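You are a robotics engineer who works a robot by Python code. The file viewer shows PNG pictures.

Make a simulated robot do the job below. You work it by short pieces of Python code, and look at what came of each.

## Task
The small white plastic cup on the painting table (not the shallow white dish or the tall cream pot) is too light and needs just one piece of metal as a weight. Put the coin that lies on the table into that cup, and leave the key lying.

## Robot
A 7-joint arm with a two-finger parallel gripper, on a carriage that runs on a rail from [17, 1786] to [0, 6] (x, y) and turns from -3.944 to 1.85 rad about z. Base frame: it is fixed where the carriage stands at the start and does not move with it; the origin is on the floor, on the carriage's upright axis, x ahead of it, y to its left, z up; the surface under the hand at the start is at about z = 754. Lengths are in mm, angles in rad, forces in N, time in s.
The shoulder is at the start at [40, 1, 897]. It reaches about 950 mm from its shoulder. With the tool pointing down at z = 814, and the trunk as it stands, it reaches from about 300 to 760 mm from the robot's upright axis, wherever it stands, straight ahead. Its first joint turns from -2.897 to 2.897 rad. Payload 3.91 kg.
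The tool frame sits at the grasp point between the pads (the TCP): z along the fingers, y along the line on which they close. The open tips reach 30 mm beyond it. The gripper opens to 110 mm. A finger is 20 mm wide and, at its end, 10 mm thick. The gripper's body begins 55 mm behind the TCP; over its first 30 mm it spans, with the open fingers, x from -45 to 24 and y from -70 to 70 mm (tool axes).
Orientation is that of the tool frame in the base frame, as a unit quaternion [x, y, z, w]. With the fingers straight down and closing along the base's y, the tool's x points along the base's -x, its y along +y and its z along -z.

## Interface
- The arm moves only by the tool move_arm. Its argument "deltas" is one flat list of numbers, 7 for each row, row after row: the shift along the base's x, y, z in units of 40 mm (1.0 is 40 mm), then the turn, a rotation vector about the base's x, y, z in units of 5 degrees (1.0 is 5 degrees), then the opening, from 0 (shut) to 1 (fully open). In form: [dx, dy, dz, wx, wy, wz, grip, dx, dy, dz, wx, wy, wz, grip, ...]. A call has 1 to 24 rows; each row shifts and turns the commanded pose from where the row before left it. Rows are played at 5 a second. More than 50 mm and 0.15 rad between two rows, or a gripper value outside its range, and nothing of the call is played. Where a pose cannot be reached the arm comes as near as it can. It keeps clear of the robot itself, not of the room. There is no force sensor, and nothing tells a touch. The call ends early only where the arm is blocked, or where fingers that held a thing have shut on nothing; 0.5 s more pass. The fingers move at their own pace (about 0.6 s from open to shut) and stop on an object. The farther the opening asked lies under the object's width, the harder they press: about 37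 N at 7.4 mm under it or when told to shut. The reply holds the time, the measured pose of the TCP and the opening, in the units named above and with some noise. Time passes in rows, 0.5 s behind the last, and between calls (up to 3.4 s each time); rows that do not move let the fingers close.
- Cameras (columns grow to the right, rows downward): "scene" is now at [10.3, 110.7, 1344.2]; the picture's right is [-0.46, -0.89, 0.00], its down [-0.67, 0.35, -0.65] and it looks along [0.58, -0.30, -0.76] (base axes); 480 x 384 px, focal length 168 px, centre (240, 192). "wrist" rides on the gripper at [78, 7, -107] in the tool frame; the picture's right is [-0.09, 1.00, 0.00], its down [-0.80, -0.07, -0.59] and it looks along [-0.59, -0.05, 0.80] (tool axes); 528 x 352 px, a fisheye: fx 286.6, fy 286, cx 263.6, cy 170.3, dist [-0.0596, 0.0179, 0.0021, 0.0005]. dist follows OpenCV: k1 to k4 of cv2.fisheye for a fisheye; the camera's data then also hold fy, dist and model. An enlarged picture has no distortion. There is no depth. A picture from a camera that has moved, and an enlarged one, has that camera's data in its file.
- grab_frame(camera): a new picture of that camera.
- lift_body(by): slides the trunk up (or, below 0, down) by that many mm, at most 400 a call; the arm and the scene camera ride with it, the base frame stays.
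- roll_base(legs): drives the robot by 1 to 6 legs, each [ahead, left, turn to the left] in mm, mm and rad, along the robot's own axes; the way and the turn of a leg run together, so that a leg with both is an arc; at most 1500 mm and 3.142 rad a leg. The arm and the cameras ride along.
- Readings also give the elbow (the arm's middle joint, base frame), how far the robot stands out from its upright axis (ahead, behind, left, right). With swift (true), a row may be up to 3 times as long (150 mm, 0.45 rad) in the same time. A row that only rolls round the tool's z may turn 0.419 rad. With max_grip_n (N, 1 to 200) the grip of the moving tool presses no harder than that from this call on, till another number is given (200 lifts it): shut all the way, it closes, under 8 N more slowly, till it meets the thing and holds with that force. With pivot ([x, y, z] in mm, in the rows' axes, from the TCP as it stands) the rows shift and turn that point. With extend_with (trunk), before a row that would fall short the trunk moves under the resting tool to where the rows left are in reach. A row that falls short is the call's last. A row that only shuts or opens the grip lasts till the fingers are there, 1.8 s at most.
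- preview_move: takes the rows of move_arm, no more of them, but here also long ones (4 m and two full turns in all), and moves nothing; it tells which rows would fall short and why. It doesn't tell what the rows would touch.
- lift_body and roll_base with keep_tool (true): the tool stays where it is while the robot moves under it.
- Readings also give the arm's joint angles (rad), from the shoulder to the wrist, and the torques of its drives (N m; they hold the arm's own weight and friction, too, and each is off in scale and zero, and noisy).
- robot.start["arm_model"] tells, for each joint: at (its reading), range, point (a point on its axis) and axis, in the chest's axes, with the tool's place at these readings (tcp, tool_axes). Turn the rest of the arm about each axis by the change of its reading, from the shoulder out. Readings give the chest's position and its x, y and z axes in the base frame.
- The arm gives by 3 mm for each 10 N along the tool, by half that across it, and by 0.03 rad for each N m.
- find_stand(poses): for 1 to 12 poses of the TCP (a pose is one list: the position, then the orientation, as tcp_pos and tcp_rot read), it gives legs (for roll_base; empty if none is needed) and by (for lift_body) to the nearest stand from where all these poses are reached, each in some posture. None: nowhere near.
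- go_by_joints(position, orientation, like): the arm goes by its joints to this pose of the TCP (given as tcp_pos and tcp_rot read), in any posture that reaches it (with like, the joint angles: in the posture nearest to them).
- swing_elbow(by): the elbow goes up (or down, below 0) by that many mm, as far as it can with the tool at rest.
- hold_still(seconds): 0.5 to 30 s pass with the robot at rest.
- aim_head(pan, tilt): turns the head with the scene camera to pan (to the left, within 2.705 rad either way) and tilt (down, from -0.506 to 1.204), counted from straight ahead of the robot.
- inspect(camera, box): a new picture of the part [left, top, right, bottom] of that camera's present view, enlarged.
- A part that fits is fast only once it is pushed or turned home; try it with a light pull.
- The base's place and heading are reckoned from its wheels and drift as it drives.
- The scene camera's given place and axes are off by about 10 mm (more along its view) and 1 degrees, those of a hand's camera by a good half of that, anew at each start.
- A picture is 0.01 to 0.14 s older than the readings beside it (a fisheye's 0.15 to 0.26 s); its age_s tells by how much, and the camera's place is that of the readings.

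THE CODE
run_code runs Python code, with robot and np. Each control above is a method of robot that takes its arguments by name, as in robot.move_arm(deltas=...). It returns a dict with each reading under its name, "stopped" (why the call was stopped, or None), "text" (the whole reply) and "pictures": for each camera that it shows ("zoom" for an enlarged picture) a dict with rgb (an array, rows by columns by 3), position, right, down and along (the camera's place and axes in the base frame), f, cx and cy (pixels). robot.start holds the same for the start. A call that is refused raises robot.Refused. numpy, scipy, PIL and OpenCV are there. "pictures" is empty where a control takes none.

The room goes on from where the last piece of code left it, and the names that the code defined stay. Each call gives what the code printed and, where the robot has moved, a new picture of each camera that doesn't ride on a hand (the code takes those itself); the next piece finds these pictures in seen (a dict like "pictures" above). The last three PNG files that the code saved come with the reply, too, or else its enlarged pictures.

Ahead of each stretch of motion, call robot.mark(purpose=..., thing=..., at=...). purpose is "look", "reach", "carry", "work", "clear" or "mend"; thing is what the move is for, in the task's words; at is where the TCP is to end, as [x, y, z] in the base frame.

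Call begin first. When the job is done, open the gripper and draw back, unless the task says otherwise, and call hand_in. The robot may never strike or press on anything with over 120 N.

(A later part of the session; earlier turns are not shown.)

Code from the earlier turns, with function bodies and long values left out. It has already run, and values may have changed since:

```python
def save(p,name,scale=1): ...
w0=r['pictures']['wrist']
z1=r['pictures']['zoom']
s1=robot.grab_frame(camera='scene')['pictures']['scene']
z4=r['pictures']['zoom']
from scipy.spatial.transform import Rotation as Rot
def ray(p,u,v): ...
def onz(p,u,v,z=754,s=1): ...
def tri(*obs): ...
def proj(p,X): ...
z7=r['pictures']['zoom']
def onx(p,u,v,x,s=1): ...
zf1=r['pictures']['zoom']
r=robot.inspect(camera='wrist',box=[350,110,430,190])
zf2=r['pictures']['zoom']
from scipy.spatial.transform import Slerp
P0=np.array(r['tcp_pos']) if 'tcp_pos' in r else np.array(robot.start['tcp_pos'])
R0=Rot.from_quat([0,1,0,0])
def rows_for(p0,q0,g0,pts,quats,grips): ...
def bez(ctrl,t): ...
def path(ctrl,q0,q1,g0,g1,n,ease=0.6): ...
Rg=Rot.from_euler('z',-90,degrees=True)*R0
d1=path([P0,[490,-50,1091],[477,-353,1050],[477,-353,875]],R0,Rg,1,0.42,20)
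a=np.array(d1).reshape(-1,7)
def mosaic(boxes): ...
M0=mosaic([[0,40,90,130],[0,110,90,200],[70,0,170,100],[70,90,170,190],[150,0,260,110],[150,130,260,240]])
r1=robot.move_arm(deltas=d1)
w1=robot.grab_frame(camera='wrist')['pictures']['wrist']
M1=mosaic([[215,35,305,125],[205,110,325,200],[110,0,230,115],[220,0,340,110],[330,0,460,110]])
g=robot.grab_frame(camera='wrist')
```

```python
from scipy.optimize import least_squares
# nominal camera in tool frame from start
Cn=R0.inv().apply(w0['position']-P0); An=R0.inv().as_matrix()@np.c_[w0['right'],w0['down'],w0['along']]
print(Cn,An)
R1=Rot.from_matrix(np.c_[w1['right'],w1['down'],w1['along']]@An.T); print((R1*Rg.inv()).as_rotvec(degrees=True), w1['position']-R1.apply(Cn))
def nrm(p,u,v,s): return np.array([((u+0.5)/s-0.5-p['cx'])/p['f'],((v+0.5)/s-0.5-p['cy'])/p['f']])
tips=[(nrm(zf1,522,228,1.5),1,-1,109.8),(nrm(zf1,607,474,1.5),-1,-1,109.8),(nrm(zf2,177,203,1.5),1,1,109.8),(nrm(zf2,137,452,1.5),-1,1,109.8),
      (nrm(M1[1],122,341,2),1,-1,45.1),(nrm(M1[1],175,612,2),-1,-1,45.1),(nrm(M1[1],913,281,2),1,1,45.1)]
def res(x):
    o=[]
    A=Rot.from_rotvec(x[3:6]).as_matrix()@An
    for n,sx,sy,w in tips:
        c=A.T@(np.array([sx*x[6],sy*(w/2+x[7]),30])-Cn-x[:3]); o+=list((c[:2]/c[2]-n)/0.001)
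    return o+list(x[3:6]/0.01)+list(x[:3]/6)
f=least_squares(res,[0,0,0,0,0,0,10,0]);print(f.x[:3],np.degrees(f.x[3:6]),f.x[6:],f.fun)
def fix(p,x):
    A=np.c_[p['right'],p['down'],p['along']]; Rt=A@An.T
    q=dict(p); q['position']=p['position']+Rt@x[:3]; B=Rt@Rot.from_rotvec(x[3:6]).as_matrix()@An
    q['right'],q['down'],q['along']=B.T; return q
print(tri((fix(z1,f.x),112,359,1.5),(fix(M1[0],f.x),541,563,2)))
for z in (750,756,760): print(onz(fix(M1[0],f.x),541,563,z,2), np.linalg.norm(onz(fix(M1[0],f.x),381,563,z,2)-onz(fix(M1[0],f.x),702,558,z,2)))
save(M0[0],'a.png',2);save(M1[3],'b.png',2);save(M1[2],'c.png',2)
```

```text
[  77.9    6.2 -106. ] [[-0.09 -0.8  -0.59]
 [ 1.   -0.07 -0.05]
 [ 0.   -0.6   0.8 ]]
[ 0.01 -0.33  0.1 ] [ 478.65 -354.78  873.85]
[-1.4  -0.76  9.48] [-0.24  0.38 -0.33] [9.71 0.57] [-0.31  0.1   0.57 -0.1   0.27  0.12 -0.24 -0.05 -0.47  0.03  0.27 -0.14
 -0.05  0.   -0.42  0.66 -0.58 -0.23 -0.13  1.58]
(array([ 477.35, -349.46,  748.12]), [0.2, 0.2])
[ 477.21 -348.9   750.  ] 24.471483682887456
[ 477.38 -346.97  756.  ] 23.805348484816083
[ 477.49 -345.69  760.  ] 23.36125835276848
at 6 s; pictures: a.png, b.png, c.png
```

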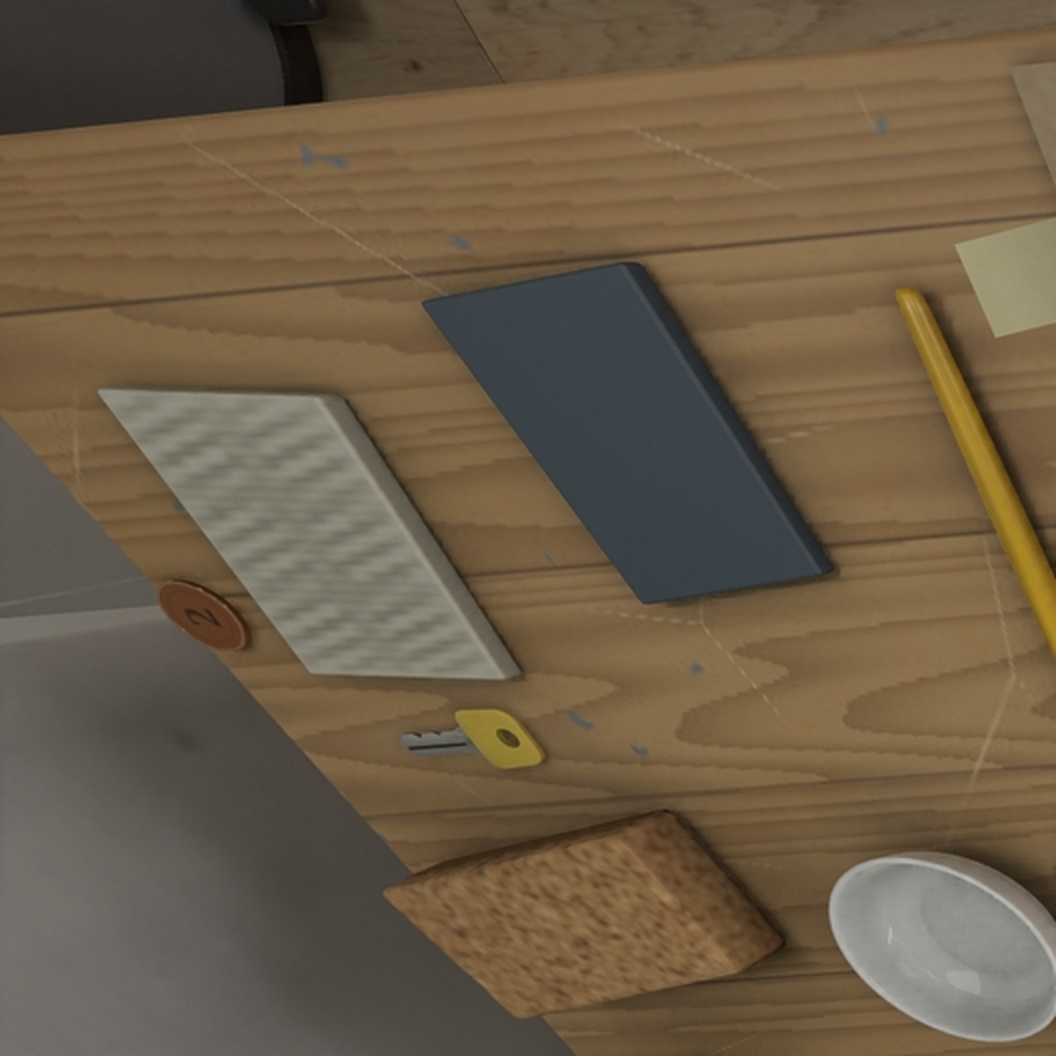

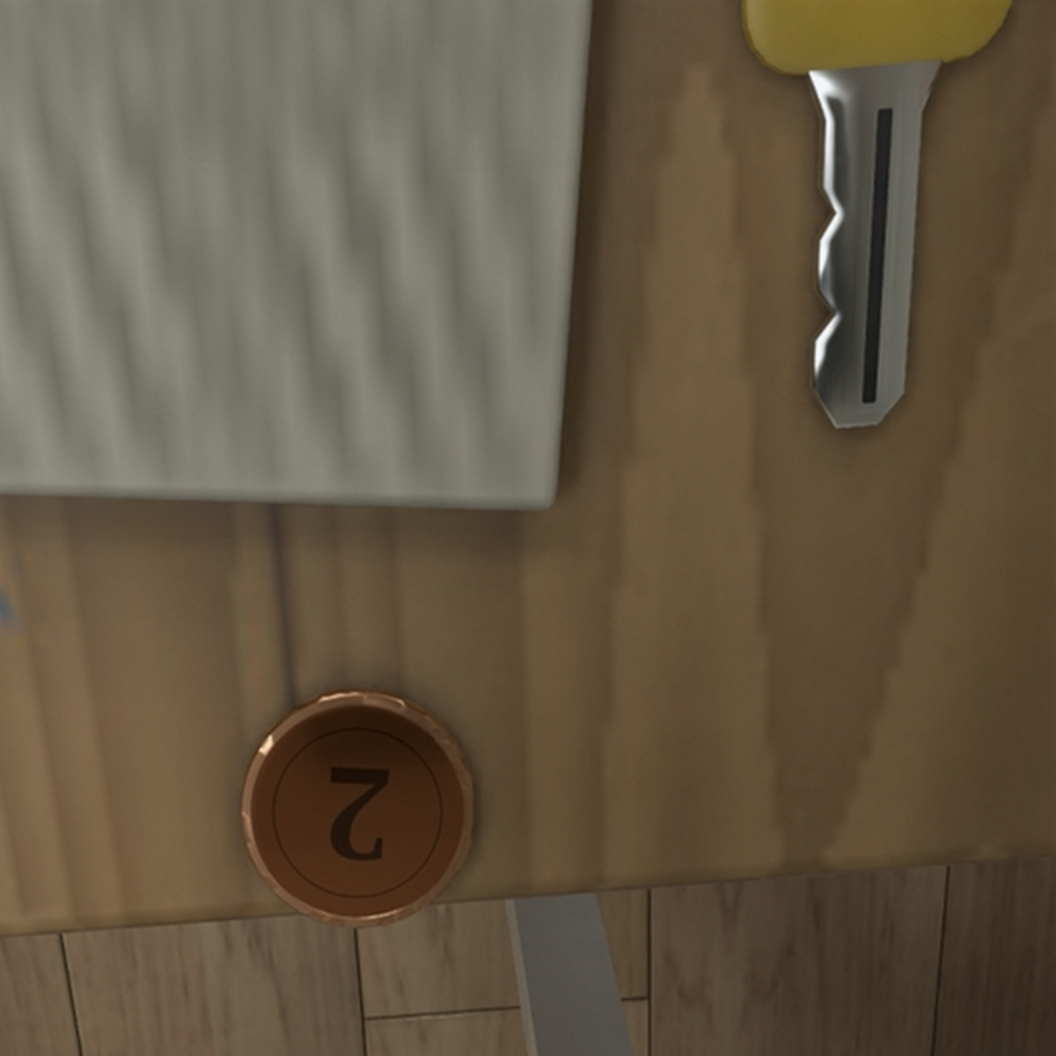

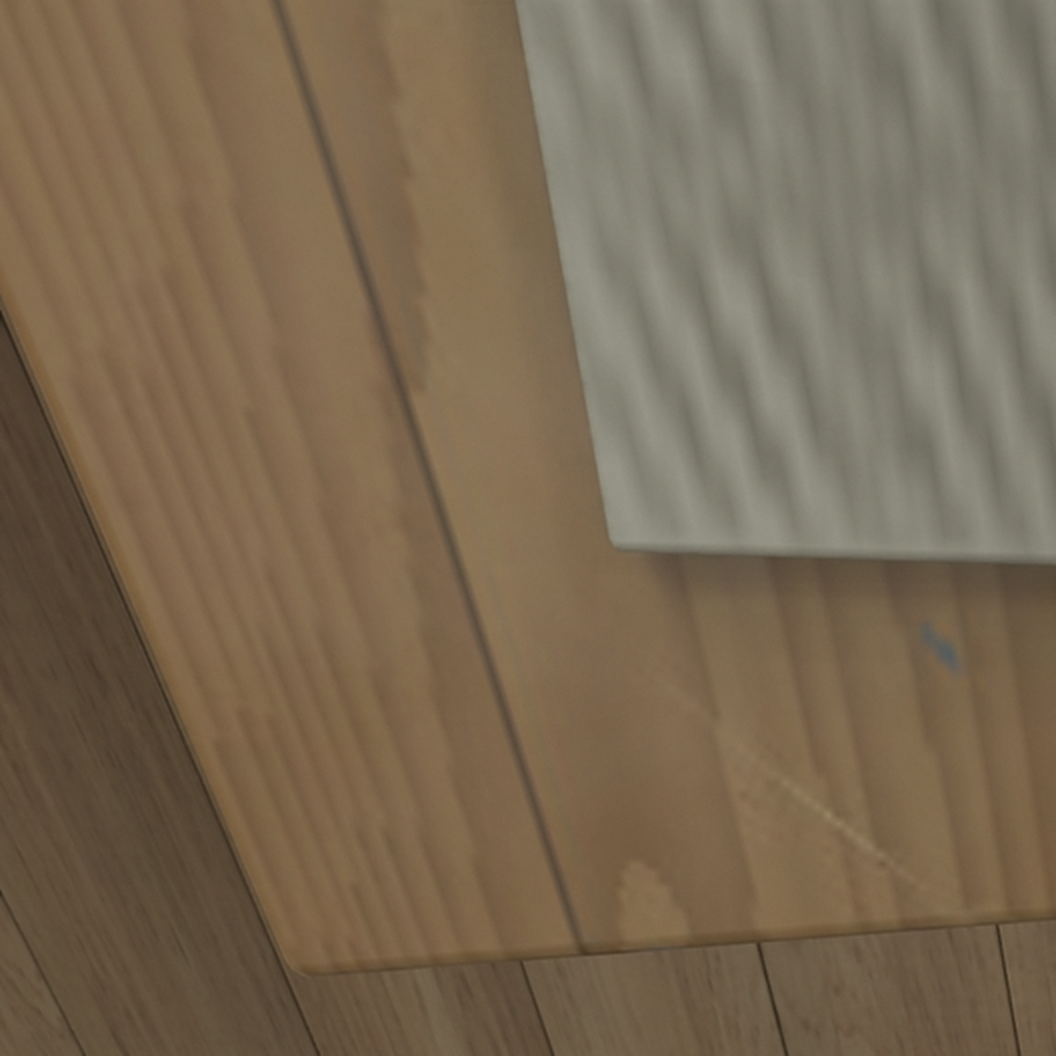

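```python
xc=f.x.copy()
robot.mark(purpose='reach',thing='coin',at=[477.3,-348.5,796])
cur=np.array(r1['tcp_pos'])
r2=robot.move_arm(deltas=path([cur,[477.3,-348.5,835],[477.3,-348.5,796]],Rg,Rg,0.42,0.37,5)); print(r2['text'])
M2=mosaic([[205,80,325,200],[220,75,310,165],[110,20,230,140],[220,0,340,120],[310,20,430,140]])
w2=robot.grab_frame(camera='wrist')['pictures']['wrist']; save(w2,'w2.png',2);save(M2[0],'a.png',2)
print(M2[0]['position'],w2['position'],M1[0]['position'],w1['position'])
```

```text
time: 7.9
tcp_pos: [475.5, -348.3, 798.7]
tcp_rot: [0.707, 0.708, 0.001, 0.001]
gripper_width: 41.0
joint angles: [0.37, 0.642, -0.435, 1.609, 0.316, 0.958, 0.656]
joint torques: [-0.13, -14.12, -2.98, -9.07, 0.04, 0.02, -0.07]
elbow: [274.9, -105.1, 1180.8]
joints allow a turn about the tool's z of: [2.793, -4.538]
trunk travel left (down, up): [-342.0, 248.0]
robot x, y, heading: [-0.2, -0.3, 0.004]
stands out: [532.0, 209.0, 1995.0, 408.0]
chest position: [-0.4, 0.3, 896.8]
chest axes: [[1.0, 0.0, 0.0], [0.0, 1.0, 0.0], [0.0, 0.0, 1.0]]
head pan, tilt: [0.75, 0.7]
[ 483.6 -271.   906.2] [ 483.6 -271.   906.2] [ 484.1 -276.9  979.9] [ 484.1 -276.9  979.9]
at 8 s; pictures: scene, w2.png, a.png
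```

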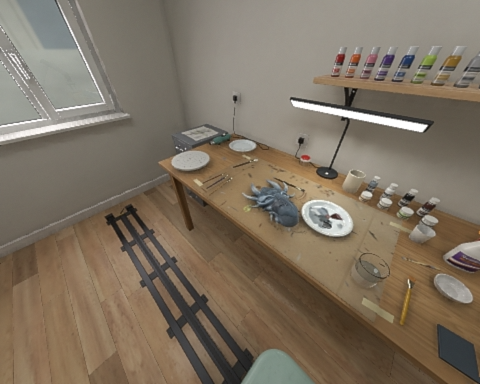

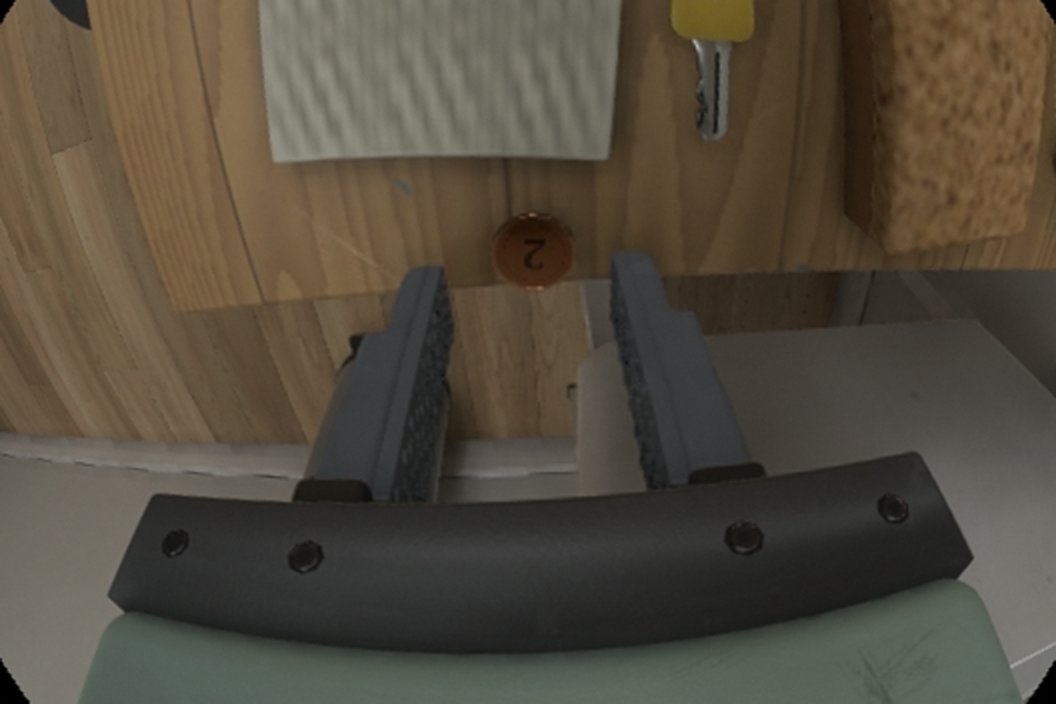

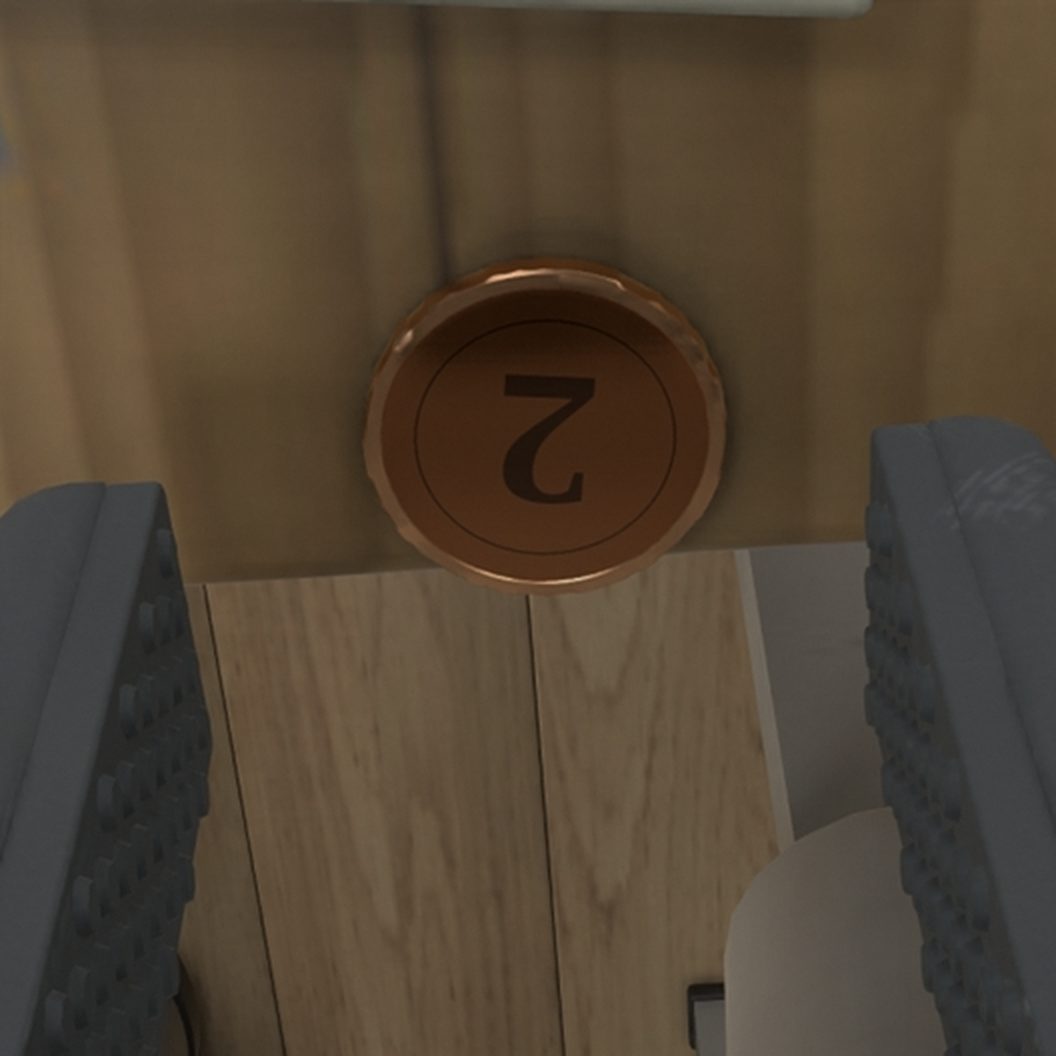

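```python
from scipy.ndimage import map_coordinates
from scipy.optimize import minimize
def ringfit(p,c0,r0,z):
    G=p['rgb'].astype(float).mean(2); th=np.linspace(0,2*np.pi,120,endpoint=False)
    def samp(x,dr):
        X=np.c_[x[0]+(x[2]+dr)*np.cos(th),x[1]+(x[2]+dr)*np.sin(th),np.full(120,z)]-p['position']
        u=p['cx']+p['f']*(X@p['right'])/(X@p['along']); v=p['cy']+p['f']*(X@p['down'])/(X@p['along'])
        return map_coordinates(G,[v,u],order=1).mean()
    o=minimize(lambda x:samp(x,0)-0.5*(samp(x,.35)+samp(x,-.35)),[c0[0],c0[1],r0],method='Nelder-Mead',options=dict(initial_simplex=np.array([c0[0],c0[1],r0])+np.r_[np.zeros((1,3)),np.eye(3)*0.1]))
    return o.x,round(o.fun,1)
A=fix(M1[0],xc);B=fix(M2[0],xc)
for z in (740,745,750,755):
    ra=np.linalg.norm(onz(A,424,566,z,2)-onz(A,657,560,z,2))/2; rb=np.linalg.norm(onz(B,415,441,z,2)-onz(B,677,433,z,2))/2
    print(z,ringfit(A,onz(A,540,559,z,2),ra,z),ringfit(B,onz(B,545,433,z,2),rb,z))
print(tri((A,504,502,2),(B,505,375,2)),tri((A,584,504,2),(B,595,378,2)))
print(tri((fix(M0[0],xc),201,615,2),(B,546,433,2)))
# wide scale check
Wa=fix(w1,xc);Wb=fix(w2,xc)
for z in (740,745,750,755):
    print(z,np.linalg.norm(onz(Wa,317,204,z,2)-onz(Wa,724,172,z,2)),np.linalg.norm(onz(Wb,263,302,z,2)-onz(Wb,801,268,z,2)))
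R2=Rot.from_matrix(np.c_[w2['right'],w2['down'],w2['along']]@An.T); T2=w2['position']-R2.apply(Cn)
print((R2*Rg.inv()).as_rotvec(degrees=True),T2,'tips',T2+R2.apply([0,0,30]))
```

```text
740 (array([ 476.92, -351.9 ,    9.53]), np.float64(-3.3)) (array([ 479.6 , -353.07,    9.4 ]), np.float64(-0.1))
745 (array([ 477.06, -350.3 ,    9.33]), np.float64(-3.3)) (array([ 479.58, -350.96,    9.49]), np.float64(-3.2))
750 (array([ 476.97, -348.68,    9.12]), np.float64(-3.2)) (array([ 479.65, -348.72,    8.92]), np.float64(-12.8))
755 (array([ 477.12, -347.08,    8.91]), np.float64(-3.2)) (array([ 479.91, -345.84,    8.85]), np.float64(-3.2))
(array([ 476.03, -344.74,  747.77]), [1.3, 1.3]) (array([ 482.13, -344.87,  749.21]), [1.3, 1.3])
(array([ 478.59, -349.01,  748.96]), [1.2, 1.2])
740 182.2468639709387 186.44966573866031
745 178.2921812597013 180.50112250641925
750 174.33749854846386 174.5525792741781
755 170.3828158372266 168.60403604193692
[ 0.07 -0.26  0.16] [ 478.11 -348.79  800.08] tips [ 478.25 -348.75  770.08]
at 8 s; pictures: none, as the robot has not moved
```

```python
am=robot.start['arm_model']
def fk(r):
    q=np.array(r['joint angles'])-np.array(am['at']); P=np.array(am['tcp'],float); Rr=np.array(am['tool_axes'],float).T
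    for i in range(6,-1,-1):
        ax=np.array(am['axis'][i]);Ri=Rot.from_rotvec(ax/np.linalg.norm(ax)*q[i]); pt=np.array(am['point'][i]); P=pt+Ri.apply(P-pt); Rr=Ri.as_matrix()@Rr
    H=Rot.from_euler('z',r['robot x, y, heading'][2])
    return np.array(r['chest position'])+H.apply(P),H*Rot.from_matrix(Rr)
for rr in (robot.start,r1,r2):
    P,Q=fk(rr);print(P,(Q*Rg.inv()).as_rotvec(degrees=True),rr['tcp_pos'])
def ringms(p,c0,z):
    best=None
    for dx in(-.4,0,.4):
        for dy in(-.4,0,.4):
            for r0 in(8.5,8.8,9.1):
                o=ringfit(p,[c0[0]+dx,c0[1]+dy],r0,z)
                if best is None or o[1]<best[1]:best=o
    return best
np.set_printoptions(precision=3)
for z in (746,750,754): print(z,ringms(A,onz(A,540,559,z,2),z),ringms(B,onz(B,545,433,z,2),z))
```

```text
[ 495.96  259.21 1090.55] [-0.09  0.04 90.27] [497.9, 259.5, 1091.0]
[ 479.67 -352.    872.97] [-0.1  -0.21  0.35] [478.6, -353.4, 873.0]
[ 476.68 -346.9   798.74] [-0.03 -0.2   0.43] [475.5, -348.3, 798.7]
746 (array([ 476.939, -350.342,    8.976]), np.float64(-13.3)) (array([ 479.564, -350.797,    9.16 ]), np.float64(-12.9))
750 (array([ 477.054, -349.058,    8.816]), np.float64(-13.3)) (array([ 479.653, -348.717,    8.916]), np.float64(-12.8))
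754 (array([ 477.169, -347.774,    8.656]), np.float64(-13.3)) (array([ 479.742, -346.636,    8.672]), np.float64(-12.8))
at 8 s; pictures: none, as the robot has not moved
```

```python
robot.mark(purpose='reach',thing='coin',at=[477,-348.3,778])
r3=robot.move_arm(deltas=[1.0/40,0,-9/40,0,0,0,0.37, 0.4/40,0,-6/40,0,0,0,0.37, 0,0,-3/40,0,0,0,0.37, 0,0,-2/40,0,0,0,0.37]); print(r3['text']); print(fk(r3)[0])
M3=mosaic([[205,80,325,200],[220,100,310,190]])
w3=robot.grab_frame(camera='wrist')['pictures']['wrist']; save(w3,'w3.png',2);save(M3[0],'a.png',2);print(w3['position'])
```

```text
time: 9.0
tcp_pos: [476.4, -348.5, 780.3]
tcp_rot: [0.707, 0.708, 0.002, 0.002]
gripper_width: 40.8
joint angles: [0.379, 0.672, -0.424, 1.616, 0.33, 0.923, 0.649]
joint torques: [1.13, -12.0, -3.56, -6.5, -0.1, -0.18, -0.19]
elbow: [280.3, -110.1, 1170.8]
joints allow a turn about the tool's z of: [2.793, -4.538]
trunk travel left (down, up): [-342.0, 248.0]
robot x, y, heading: [-0.2, -0.2, 0.004]
stands out: [534.0, 209.0, 1995.0, 408.0]
chest position: [-0.5, 0.5, 896.9]
chest axes: [[1.0, 0.0001, 0.0001], [-0.0001, 1.0, -0.0002], [-0.0001, 0.0002, 1.0]]
head pan, tilt: [0.75, 0.7]
[ 477.549 -347.873  779.635]
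[ 483.7 -270.8  887.5]
at 9 s; pictures: scene, w3.png, a.png
```

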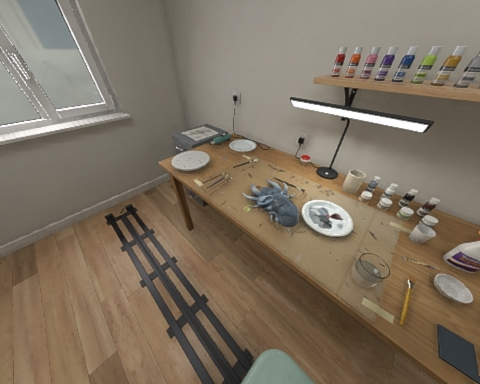

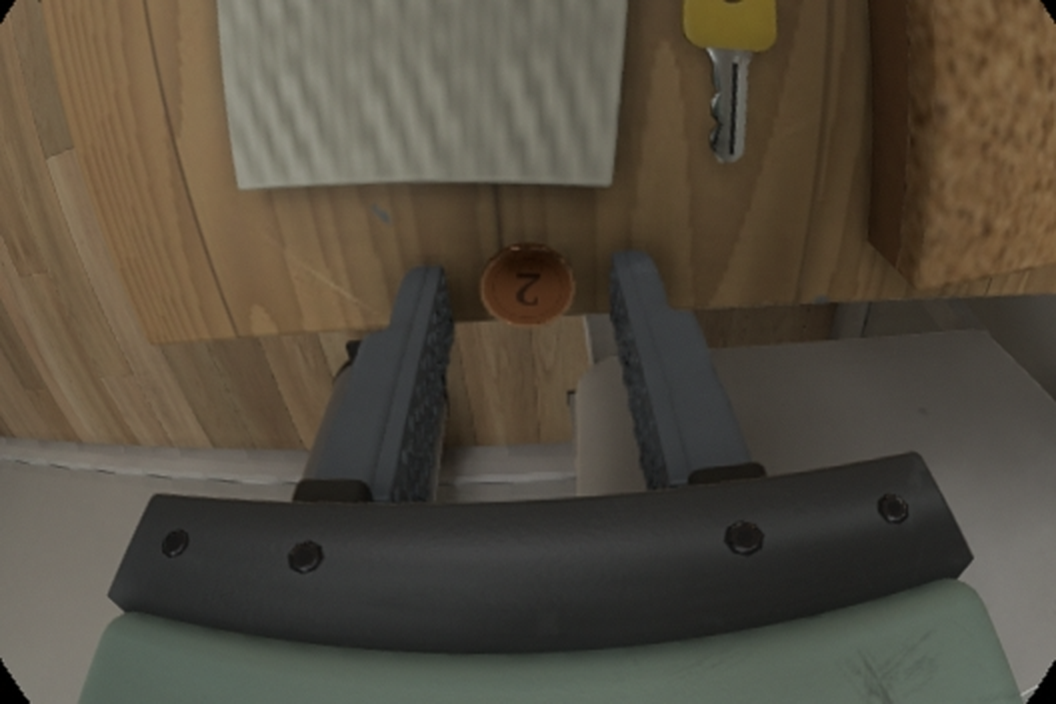

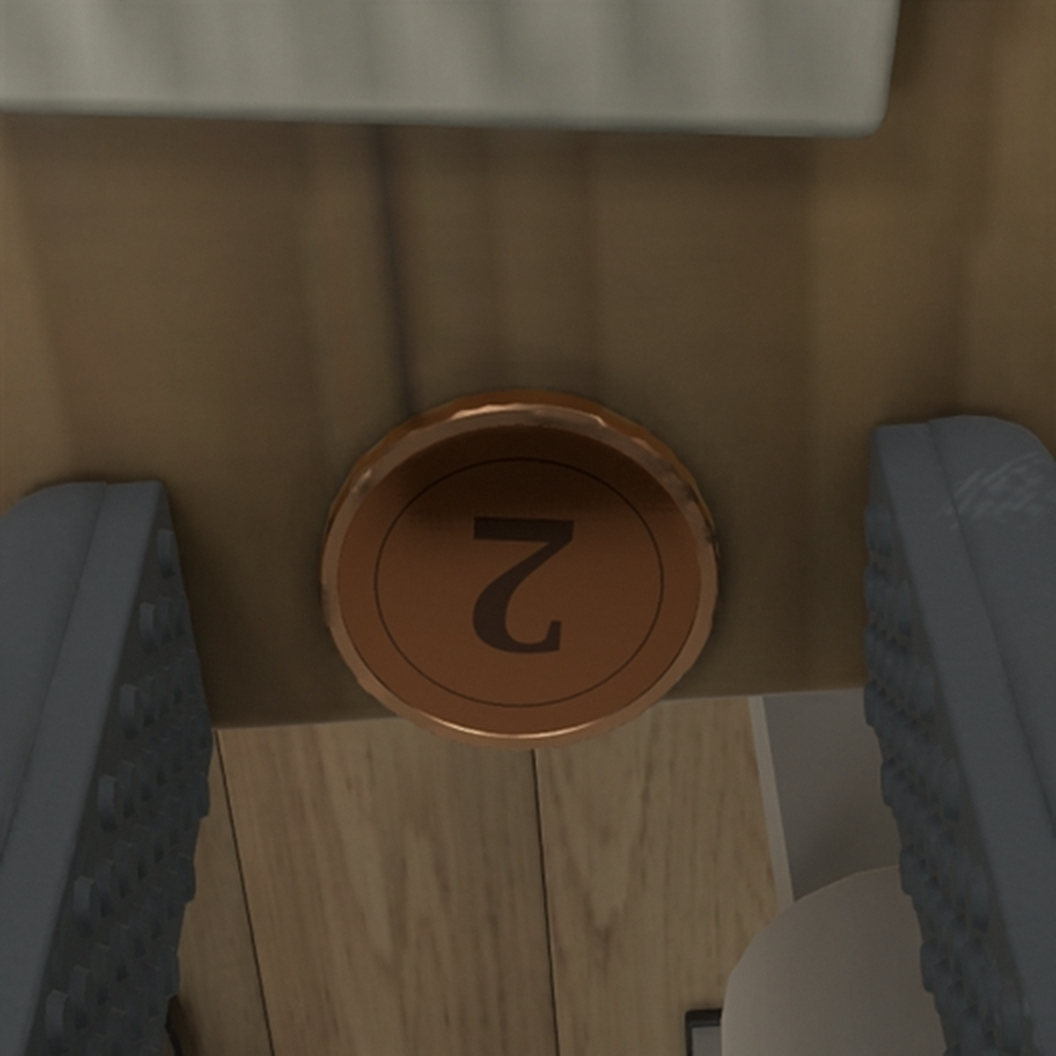

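```python
robot.mark(purpose='reach',thing='coin',at=[476.5,-348.4,780])
r4=robot.move_arm(deltas=[0,0,0,0,0,0,0],max_grip_n=15); print(r4['text'])
M4=mosaic([[205,80,325,200]]);save(M4[0],'a.png',2)
robot.mark(purpose='look',thing='small white plastic cup',at=r4['tcp_pos'])
rh=robot.aim_head(pan=-0.15,tilt=0.65)
s2=robot.grab_frame(camera='scene')['pictures']['scene']; save(s2,'s2.png',2.5)
u,v=proj(s2,[815,-45,785]);print(u,v)
z8=robot.inspect(camera='scene',box=[int(u-35),int(v-30),int(u+40),int(v+30)])['pictures']['zoom'];save(z8,'z8.png',2)
```

```text
time: 10.6
tcp_pos: [476.1, -349.1, 779.0]
tcp_rot: [0.707, 0.707, 0.0, 0.0]
gripper_width: 23.4
joint angles: [0.377, 0.672, -0.426, 1.616, 0.328, 0.925, 0.651]
joint torques: [-0.21, -12.48, -1.49, -6.88, 0.46, -0.11, -0.15]
elbow: [280.3, -110.1, 1170.8]
joints allow a turn about the tool's z of: [2.793, -4.538]
trunk travel left (down, up): [-342.0, 248.0]
robot x, y, heading: [-0.2, -0.3, 0.004]
stands out: [533.0, 209.0, 1995.0, 409.0]
chest position: [-0.6, 0.4, 896.8]
chest axes: [[1.0, 0.0, 0.0003], [0.0, 1.0, -0.0001], [-0.0003, 0.0001, 1.0]]
head pan, tilt: [0.75, 0.7]
250.76314268985996 187.8527570736202
at 12 s; pictures: scene, a.png, s2.png, z8.png
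```

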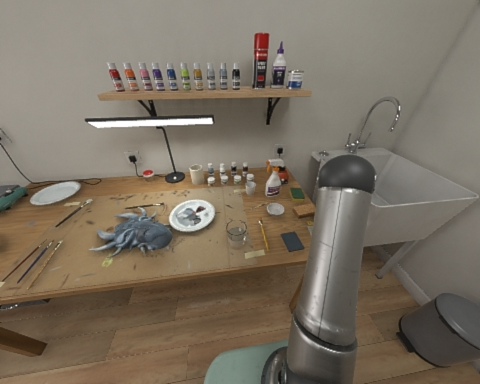

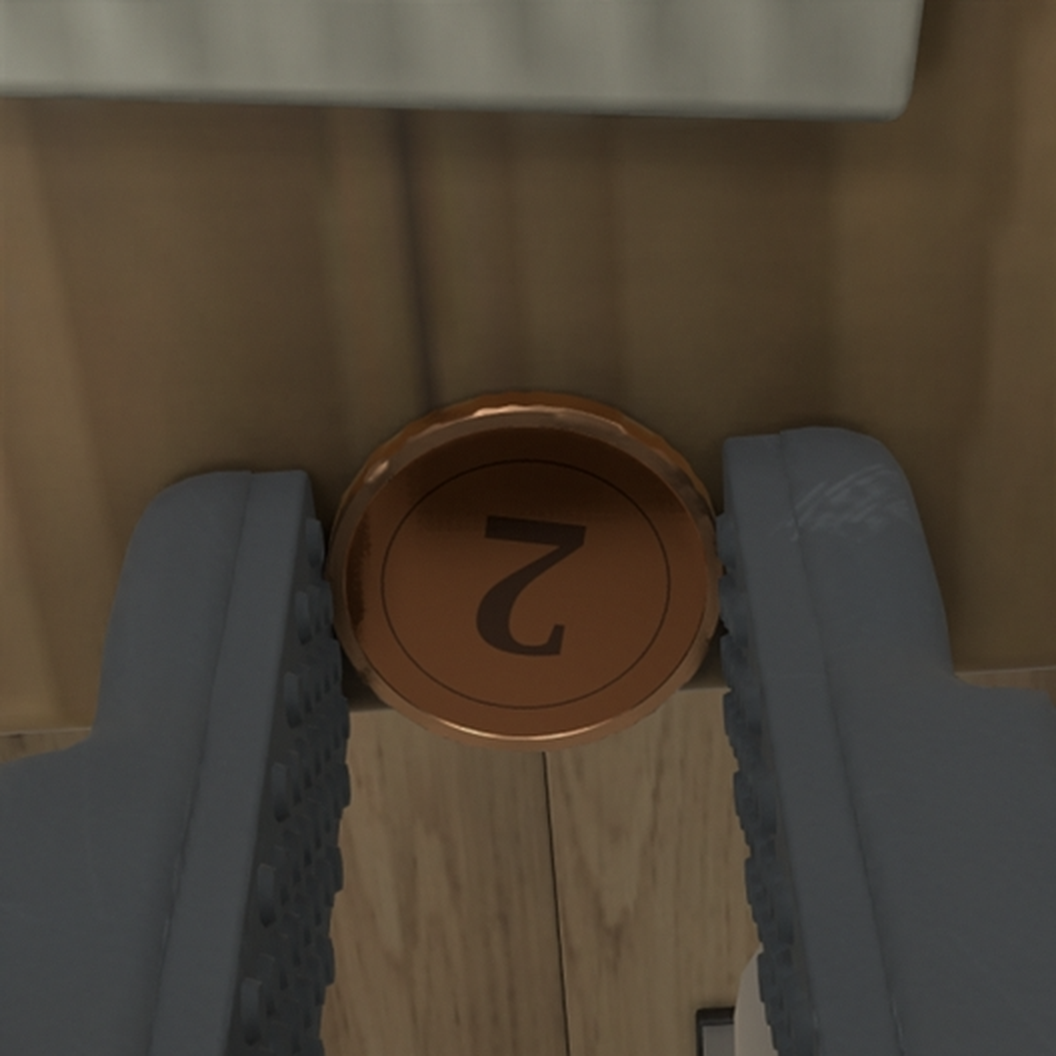

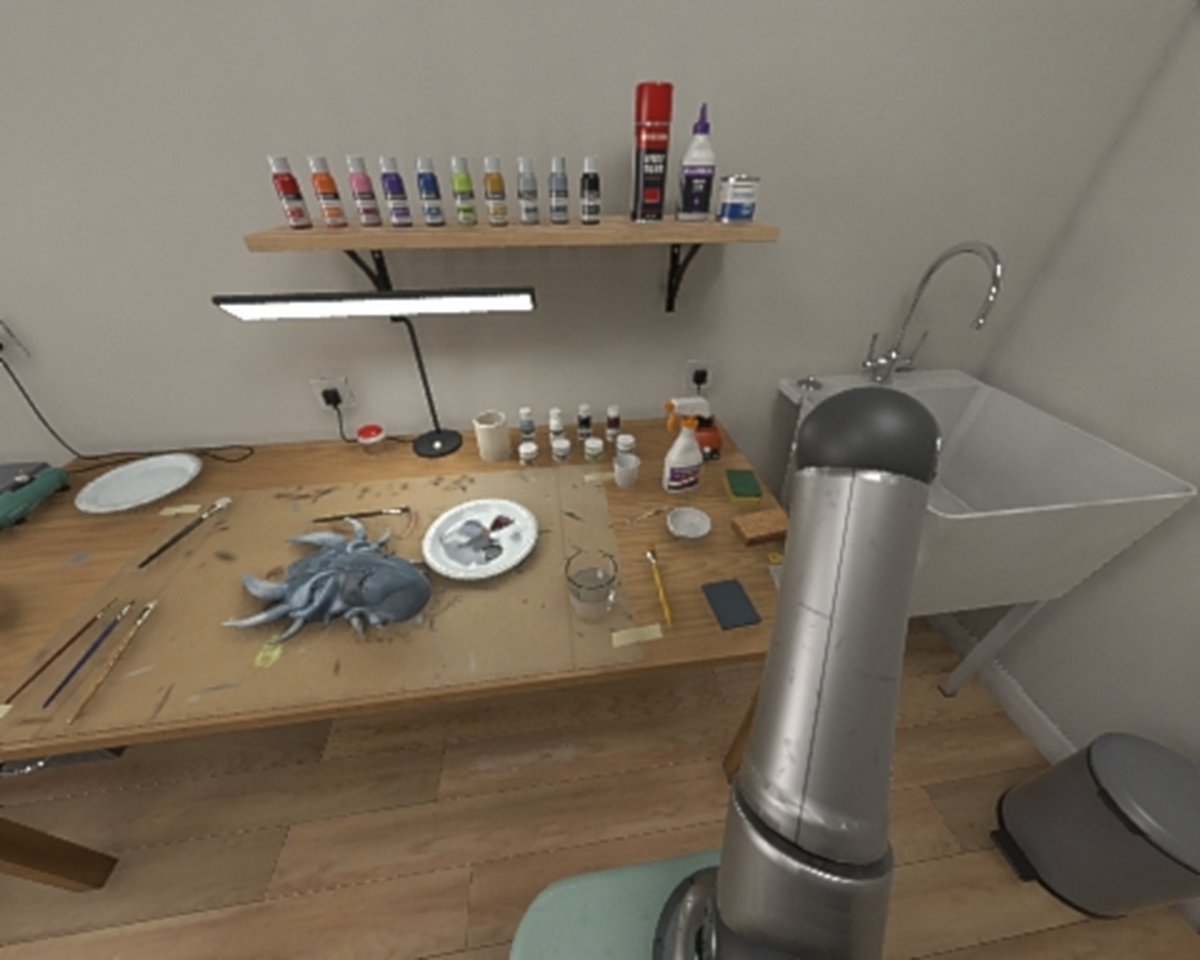

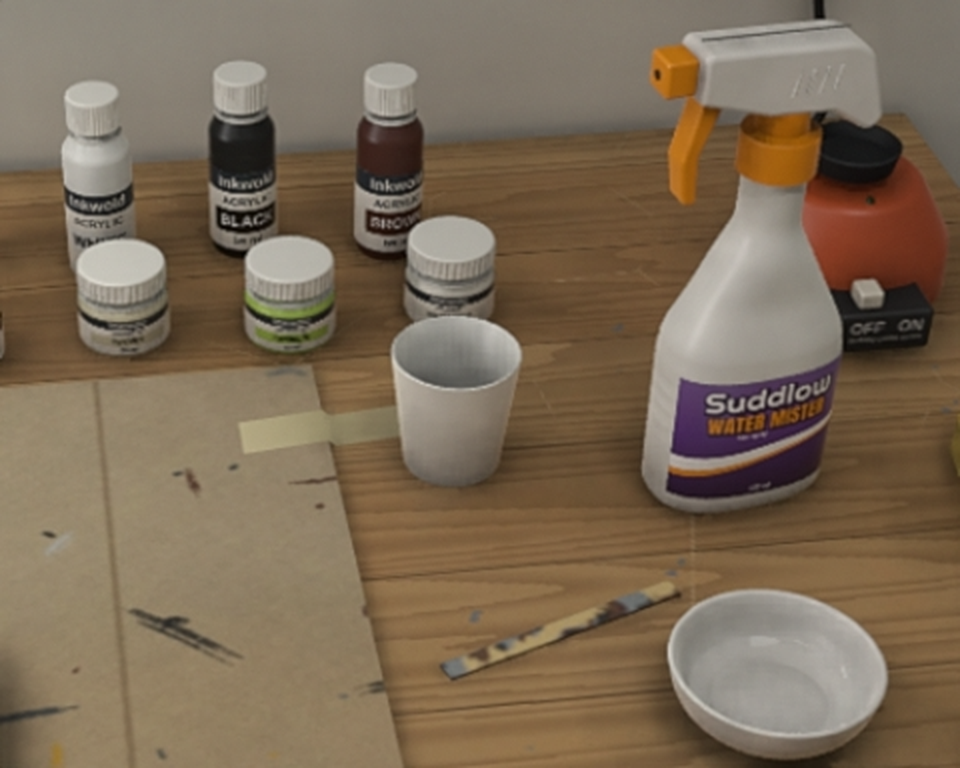

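```python
np.set_printoptions(precision=1)
print('cup bottom',onz(z8,451,455,754,2),np.linalg.norm(onz(z8,402,455,754,2)-onz(z8,500,457,754,2)))
for z in (805,810,815): print('cup top',onz(z8,456,353,z,2),np.linalg.norm(onz(z8,391,353,z,2)-onz(z8,521,354,z,2)))
print('spray base',onz(z8,735,478,754,2))
print('spray collar',tri((z8,778,150,2),(z7,630,278,1.5)))
for z in (930,945,960): print('nozzle',onz(z8,652,72,z,2))
print('glass',tri((s2,591,570,2.5),(w0,262,107,2)))
print('lamp end',tri((s2,535,292,2.5),(s1,431,124,1)),onx(s2,535,292,750,2.5),onx(s2,535,292,800,2.5))
cur=np.array([476.5,-348.5,778.3])
for ty,tx in ((18,6),(20,6),(22,6),(25,6)):
    Rc=Rot.from_euler('x',-tx,degrees=True)*Rot.from_euler('y',-ty,degrees=True)*Rg
    out=[]
    for tip in ([790,-38,870],[818,-45,830],[822,-45,795]):
        T=np.array(tip)-Rc.apply([0,0,30])
        out.append(robot.preview_move(deltas=rows_for(cur,Rg,0,[[520,-200,920],T],[Rg,Rc],[0,0]))['text'])
    print(ty,tx,Rc.apply([0,0,100]),out)
```

```text
cup bottom [810.3 -42.  754. ] 45.73038524506509
cup top [820.  -44.3 805. ] 59.32699084036319
cup top [813.  -42.7 810. ] 58.796053030802064
cup top [805.9 -41.1 815. ] 58.26511522124087
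spray base [ 773.8 -168.   754. ]
spray collar (array([ 759.1, -159.7,  936.8]), [2.0, 2.0])
nozzle [ 841.  -130.4  930. ]
nozzle [ 812.9 -121.1  945. ]
nozzle [ 784.9 -111.9  960. ]
glass (array([470.6,  85.1, 848.4]), [0.1, 0.1])
lamp end (array([ 977.4,  132.4, 1145.4]), [0.8, 0.8]) [ 750.   133.5 1198.4] [ 800.   133.3 1186.9]
18 6 [ 30.9  -9.9 -94.6] ['every row is in reach', 'every row is in reach', 'every row is in reach']
20 6 [ 34.2  -9.8 -93.5] ['every row is in reach', 'every row is in reach', 'every row is in reach']
22 6 [ 37.5  -9.7 -92.2] ['every row is in reach', 'every row is in reach', 'every row is in reach']
25 6 [ 42.3  -9.5 -90.1] ['every row is in reach', 'every row is in reach', 'every row is in reach']
at 12 s; pictures: scene
```

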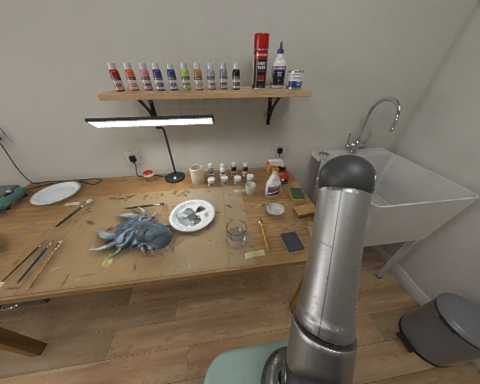

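```python
Rc=Rot.from_euler('x',-15,degrees=True)*Rot.from_euler('y',-18,degrees=True)*Rg
tipA=np.array([792,-33,850.]); TA=tipA-Rc.apply([0,0,30]); print(TA)
d2=path([cur,[476.5,-340,900],[490,-60,925],[560,10,915],TA],Rg,Rc,0,0,22,ease=0.9)
def check(cur,Q,d):
    a=np.array(d).reshape(-1,7);p=np.array(cur,float)
    obs=np.array([[745,-100,980],[750,-108,940],[760,-160,995],[770,-200,980],[745,-125,850],[745,-205,850],[470,40,850]])
    for row in a:
        p=p+row[:3]*40;Q=Rot.from_rotvec(row[3:6]*5,degrees=True)*Q
        L=Q.inv().apply(obs-p)
        def db(lo,hi): return np.linalg.norm(np.maximum(0,np.maximum(np.array(lo)-L,L-np.array(hi))),axis=1).min()
        print(p,round(np.linalg.norm(row[:3])*40),round(min(db([-50,-90,-140],[100,90,-55]),db([-70,-70,-270],[70,70,-140]))))
check(cur,Rg,d2)
print(robot.preview_move(deltas=d2+[30/40,-12/40,-55/40,0,0,0,0])['text'])
```

```text
[782.7 -25.6 877.6]
[ 476.5 -347.9  783.6] 5 184
[ 476.6 -345.6  794. ] 11 183
[ 476.9 -339.4  808.5] 16 183
[ 477.7 -327.4  825.3] 21 183
[ 479.3 -308.9  842.3] 25 185
[ 482.  -284.5  858.1] 29 188
[ 486.1 -255.2  872.1] 33 184
[ 492.1 -222.1  884. ] 36 173
[ 500.7 -186.5  893.7] 38 149
[ 512.6 -149.7  901. ] 39 123
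[ 529.  -113.4  905.8] 40 101
[551.1 -80.  907.8] 40 84
[579.2 -52.6 907.1] 39 78
[611.8 -33.7 904. ] 38 65
[645.6 -23.2 899.6] 36 50
[677.6 -18.8 894.8] 33 49
[706.5 -18.1 890.2] 29 50
[731.3 -19.3 886.1] 25 51
[751.7 -21.3 882.8] 21 50
[767.1 -23.3 880.2] 16 49
[777.5 -24.8 878.4] 11 47
[782.7 -25.6 877.6] 5 46
every row is in reach
at 12 s; pictures: scene
```

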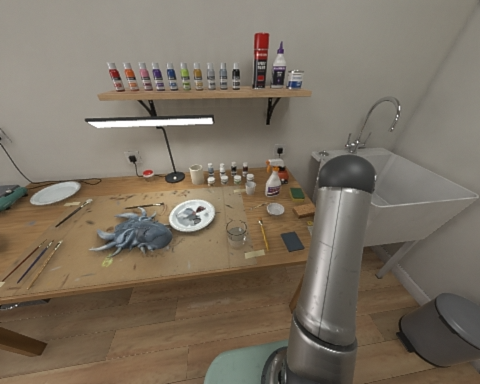

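```python
robot.mark(purpose='carry',thing='coin',at=[float(x) for x in TA])
r5=robot.move_arm(deltas=d2); print(r5['text'])
w5=robot.grab_frame(camera='wrist')['pictures']['wrist']; save(w5,'w5.png',2)
M5=mosaic([[190,30,350,190]]);save(M5[0],'a.png',2)
z9=robot.inspect(camera='scene',box=[200,125,300,205])['pictures']['zoom'];save(z9,'z9.png',2)
```

```text
time: 17.0
tcp_pos: [783.8, -27.6, 877.7]
tcp_rot: [0.678, 0.707, 0.02, 0.199]
gripper_width: 23.2
joint angles: [-0.195, 0.923, -0.391, 0.883, 0.075, 1.051, 1.504]
joint torques: [0.27, -18.36, -3.25, -10.35, -0.02, -0.36, -0.09]
elbow: [359.5, 50.4, 1098.0]
joints allow a turn about the tool's z of: [1.745, -4.887]
trunk travel left (down, up): [-342.0, 248.0]
robot x, y, heading: [-0.2, -0.3, 0.004]
stands out: [820.0, 209.0, 1995.0, 209.0]
chest position: [-0.4, 0.3, 896.8]
chest axes: [[1.0, 0.0, 0.0], [0.0, 1.0, 0.0], [0.0, 0.0, 1.0]]
head pan, tilt: [-0.148, 0.649]
at 17 s; pictures: scene, w5.png, a.png, z9.png
```

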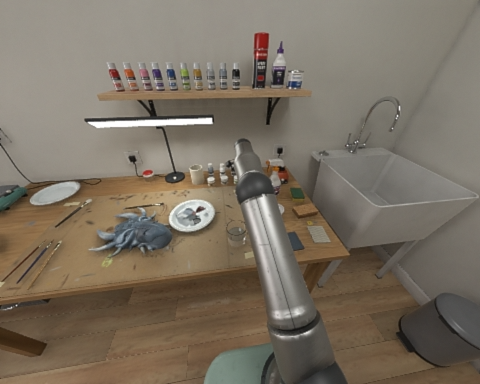

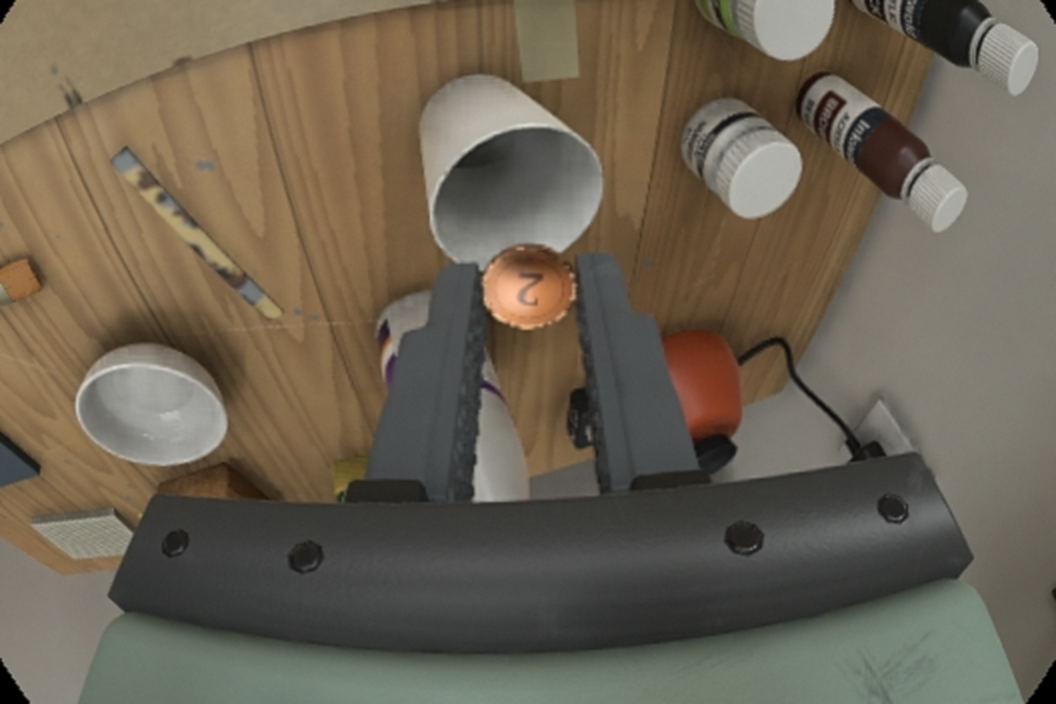

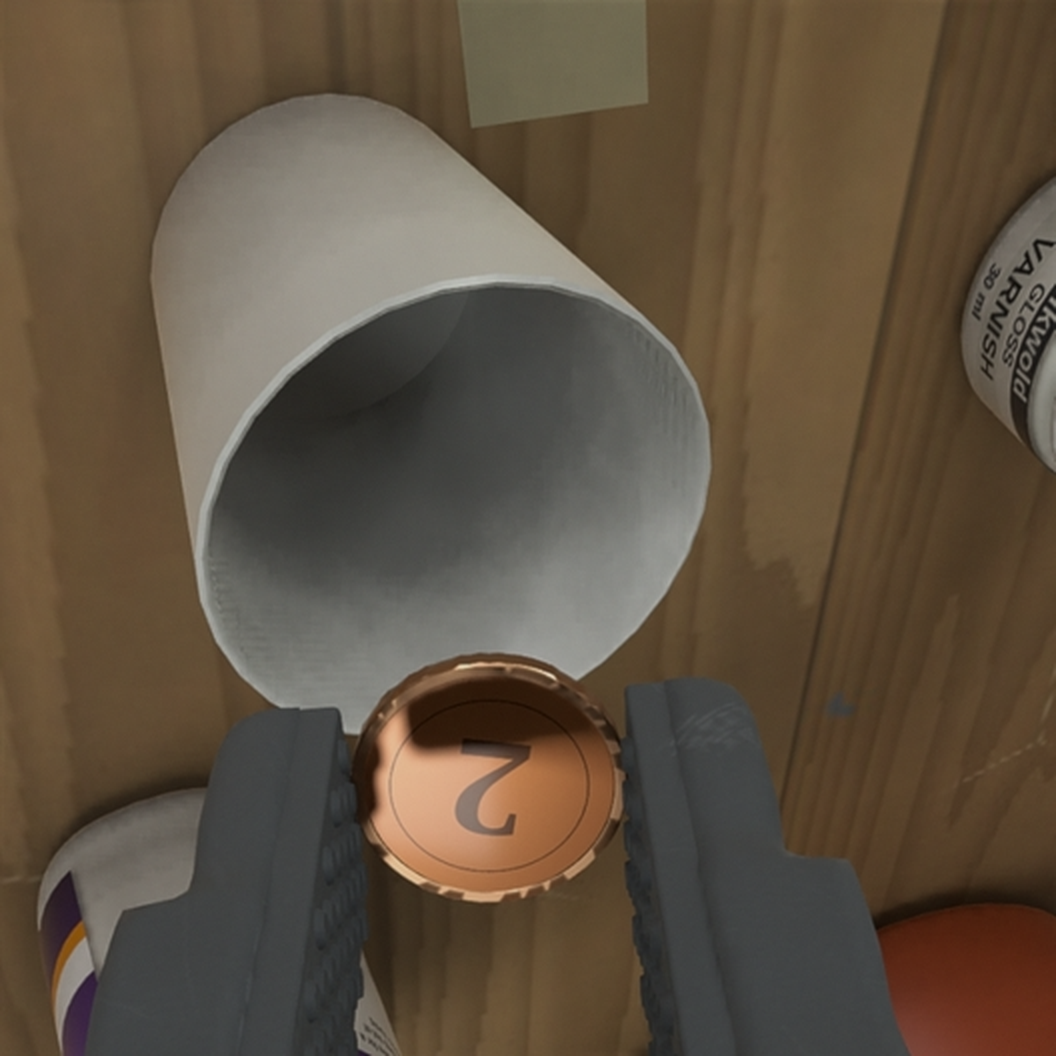

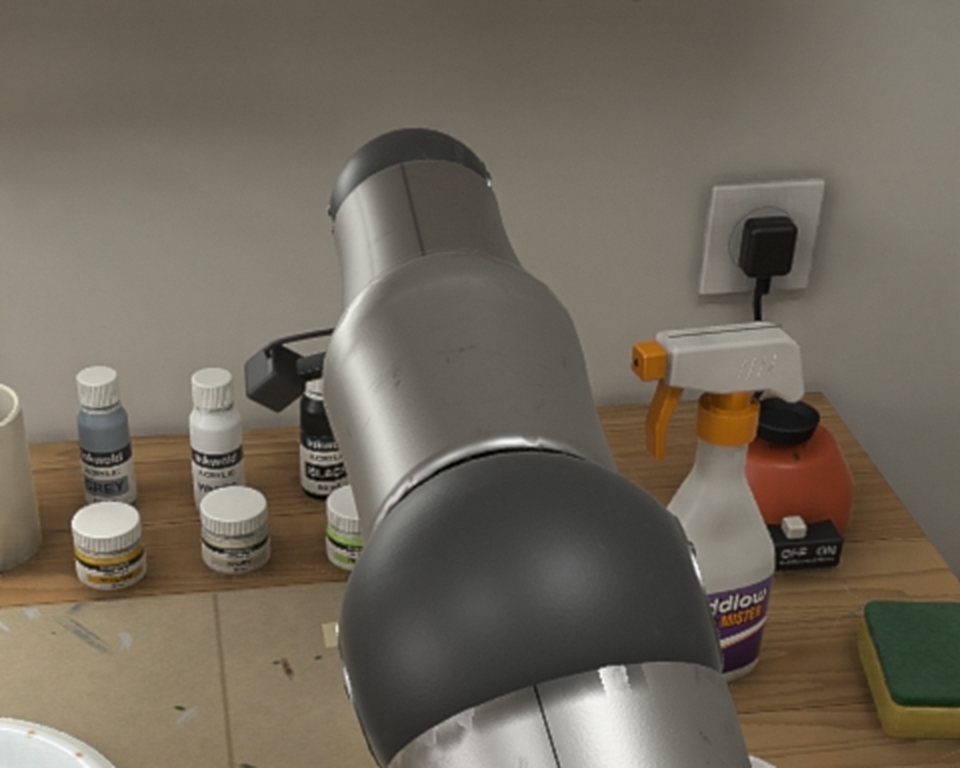

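```python
C=fix(M5[0],xc)
rim=[(483,275),(550,278),(611,297),(662,332),(696,380),(711,445),(703,510),(672,580),(625,644),(590,673),(250,686),(215,640),(199,590),(201,520),(222,456),(270,385),(335,327),(410,292)]
bot=[(152,255),(165,205),(200,158),(245,120),(290,101),(330,94),(370,99),(405,113)]
def circ(p,pts,z,s=2):
    X=np.array([onz(p,u,v,z,s)[:2] for u,v in pts])
    o=least_squares(lambda x:np.linalg.norm(X-x[:2],axis=1)-x[2],[*X.mean(0),25]);return o.x,round(float(np.std(o.fun)),2)
for z in (749,751,753):print('bot',z,circ(C,bot,z))
for z in (800,805,810,815,820):print('rim',z,circ(C,rim,z))
R5=Rot.from_matrix(np.c_[w5['right'],w5['down'],w5['along']]@An.T); T5=w5['position']-R5.apply(Cn)
print(T5,'tip',T5+R5.apply([0,0,30]))
# finger outline in the tool frame (front face x=+10)
D=fix(M4[0],xc);R4=Rot.from_matrix(np.c_[M4[0]['right'],M4[0]['down'],M4[0]['along']]@An.T); T4=M4[0]['position']-R4.apply(Cn)
for u,v in [(725,438),(830,428),(885,447),(915,500),(945,630),(955,680),(1045,690)]:
    o,d=ray(D,u/2,v/2);o=R4.inv().apply(o-T4);d=R4.inv().apply(d);print(o+d*(9.7-o[0])/d[0])
```

```text
bot 749 (array([806. , -41.4,  22.8]), 0.13)
bot 751 (array([805.6, -40.3,  22.6]), 0.13)
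bot 753 (array([805.1, -39.3,  22.4]), 0.12)
rim 800 (array([808.5, -47.5,  31.2]), 0.14)
rim 805 (array([806.9, -43.6,  30.2]), 0.14)
rim 810 (array([805.3, -39.8,  29.1]), 0.13)
rim 815 (array([803.7, -35.9,  28.1]), 0.13)
rim 820 (array([802.1, -32. ,  27.1]), 0.12)
[784.7 -28.3 880.1] tip [793.9 -35.5 852.5]
[ 9.7 12.6 30. ]
[ 9.7 18.8 30.3]
[ 9.7 21.7 27.4]
[ 9.7 22.6 21. ]
[ 9.7 22.2  7.3]
[ 9.7 22.   2.7]
[ 9.7 26.2  1.2]
at 17 s; pictures: none, as the robot has not moved
```

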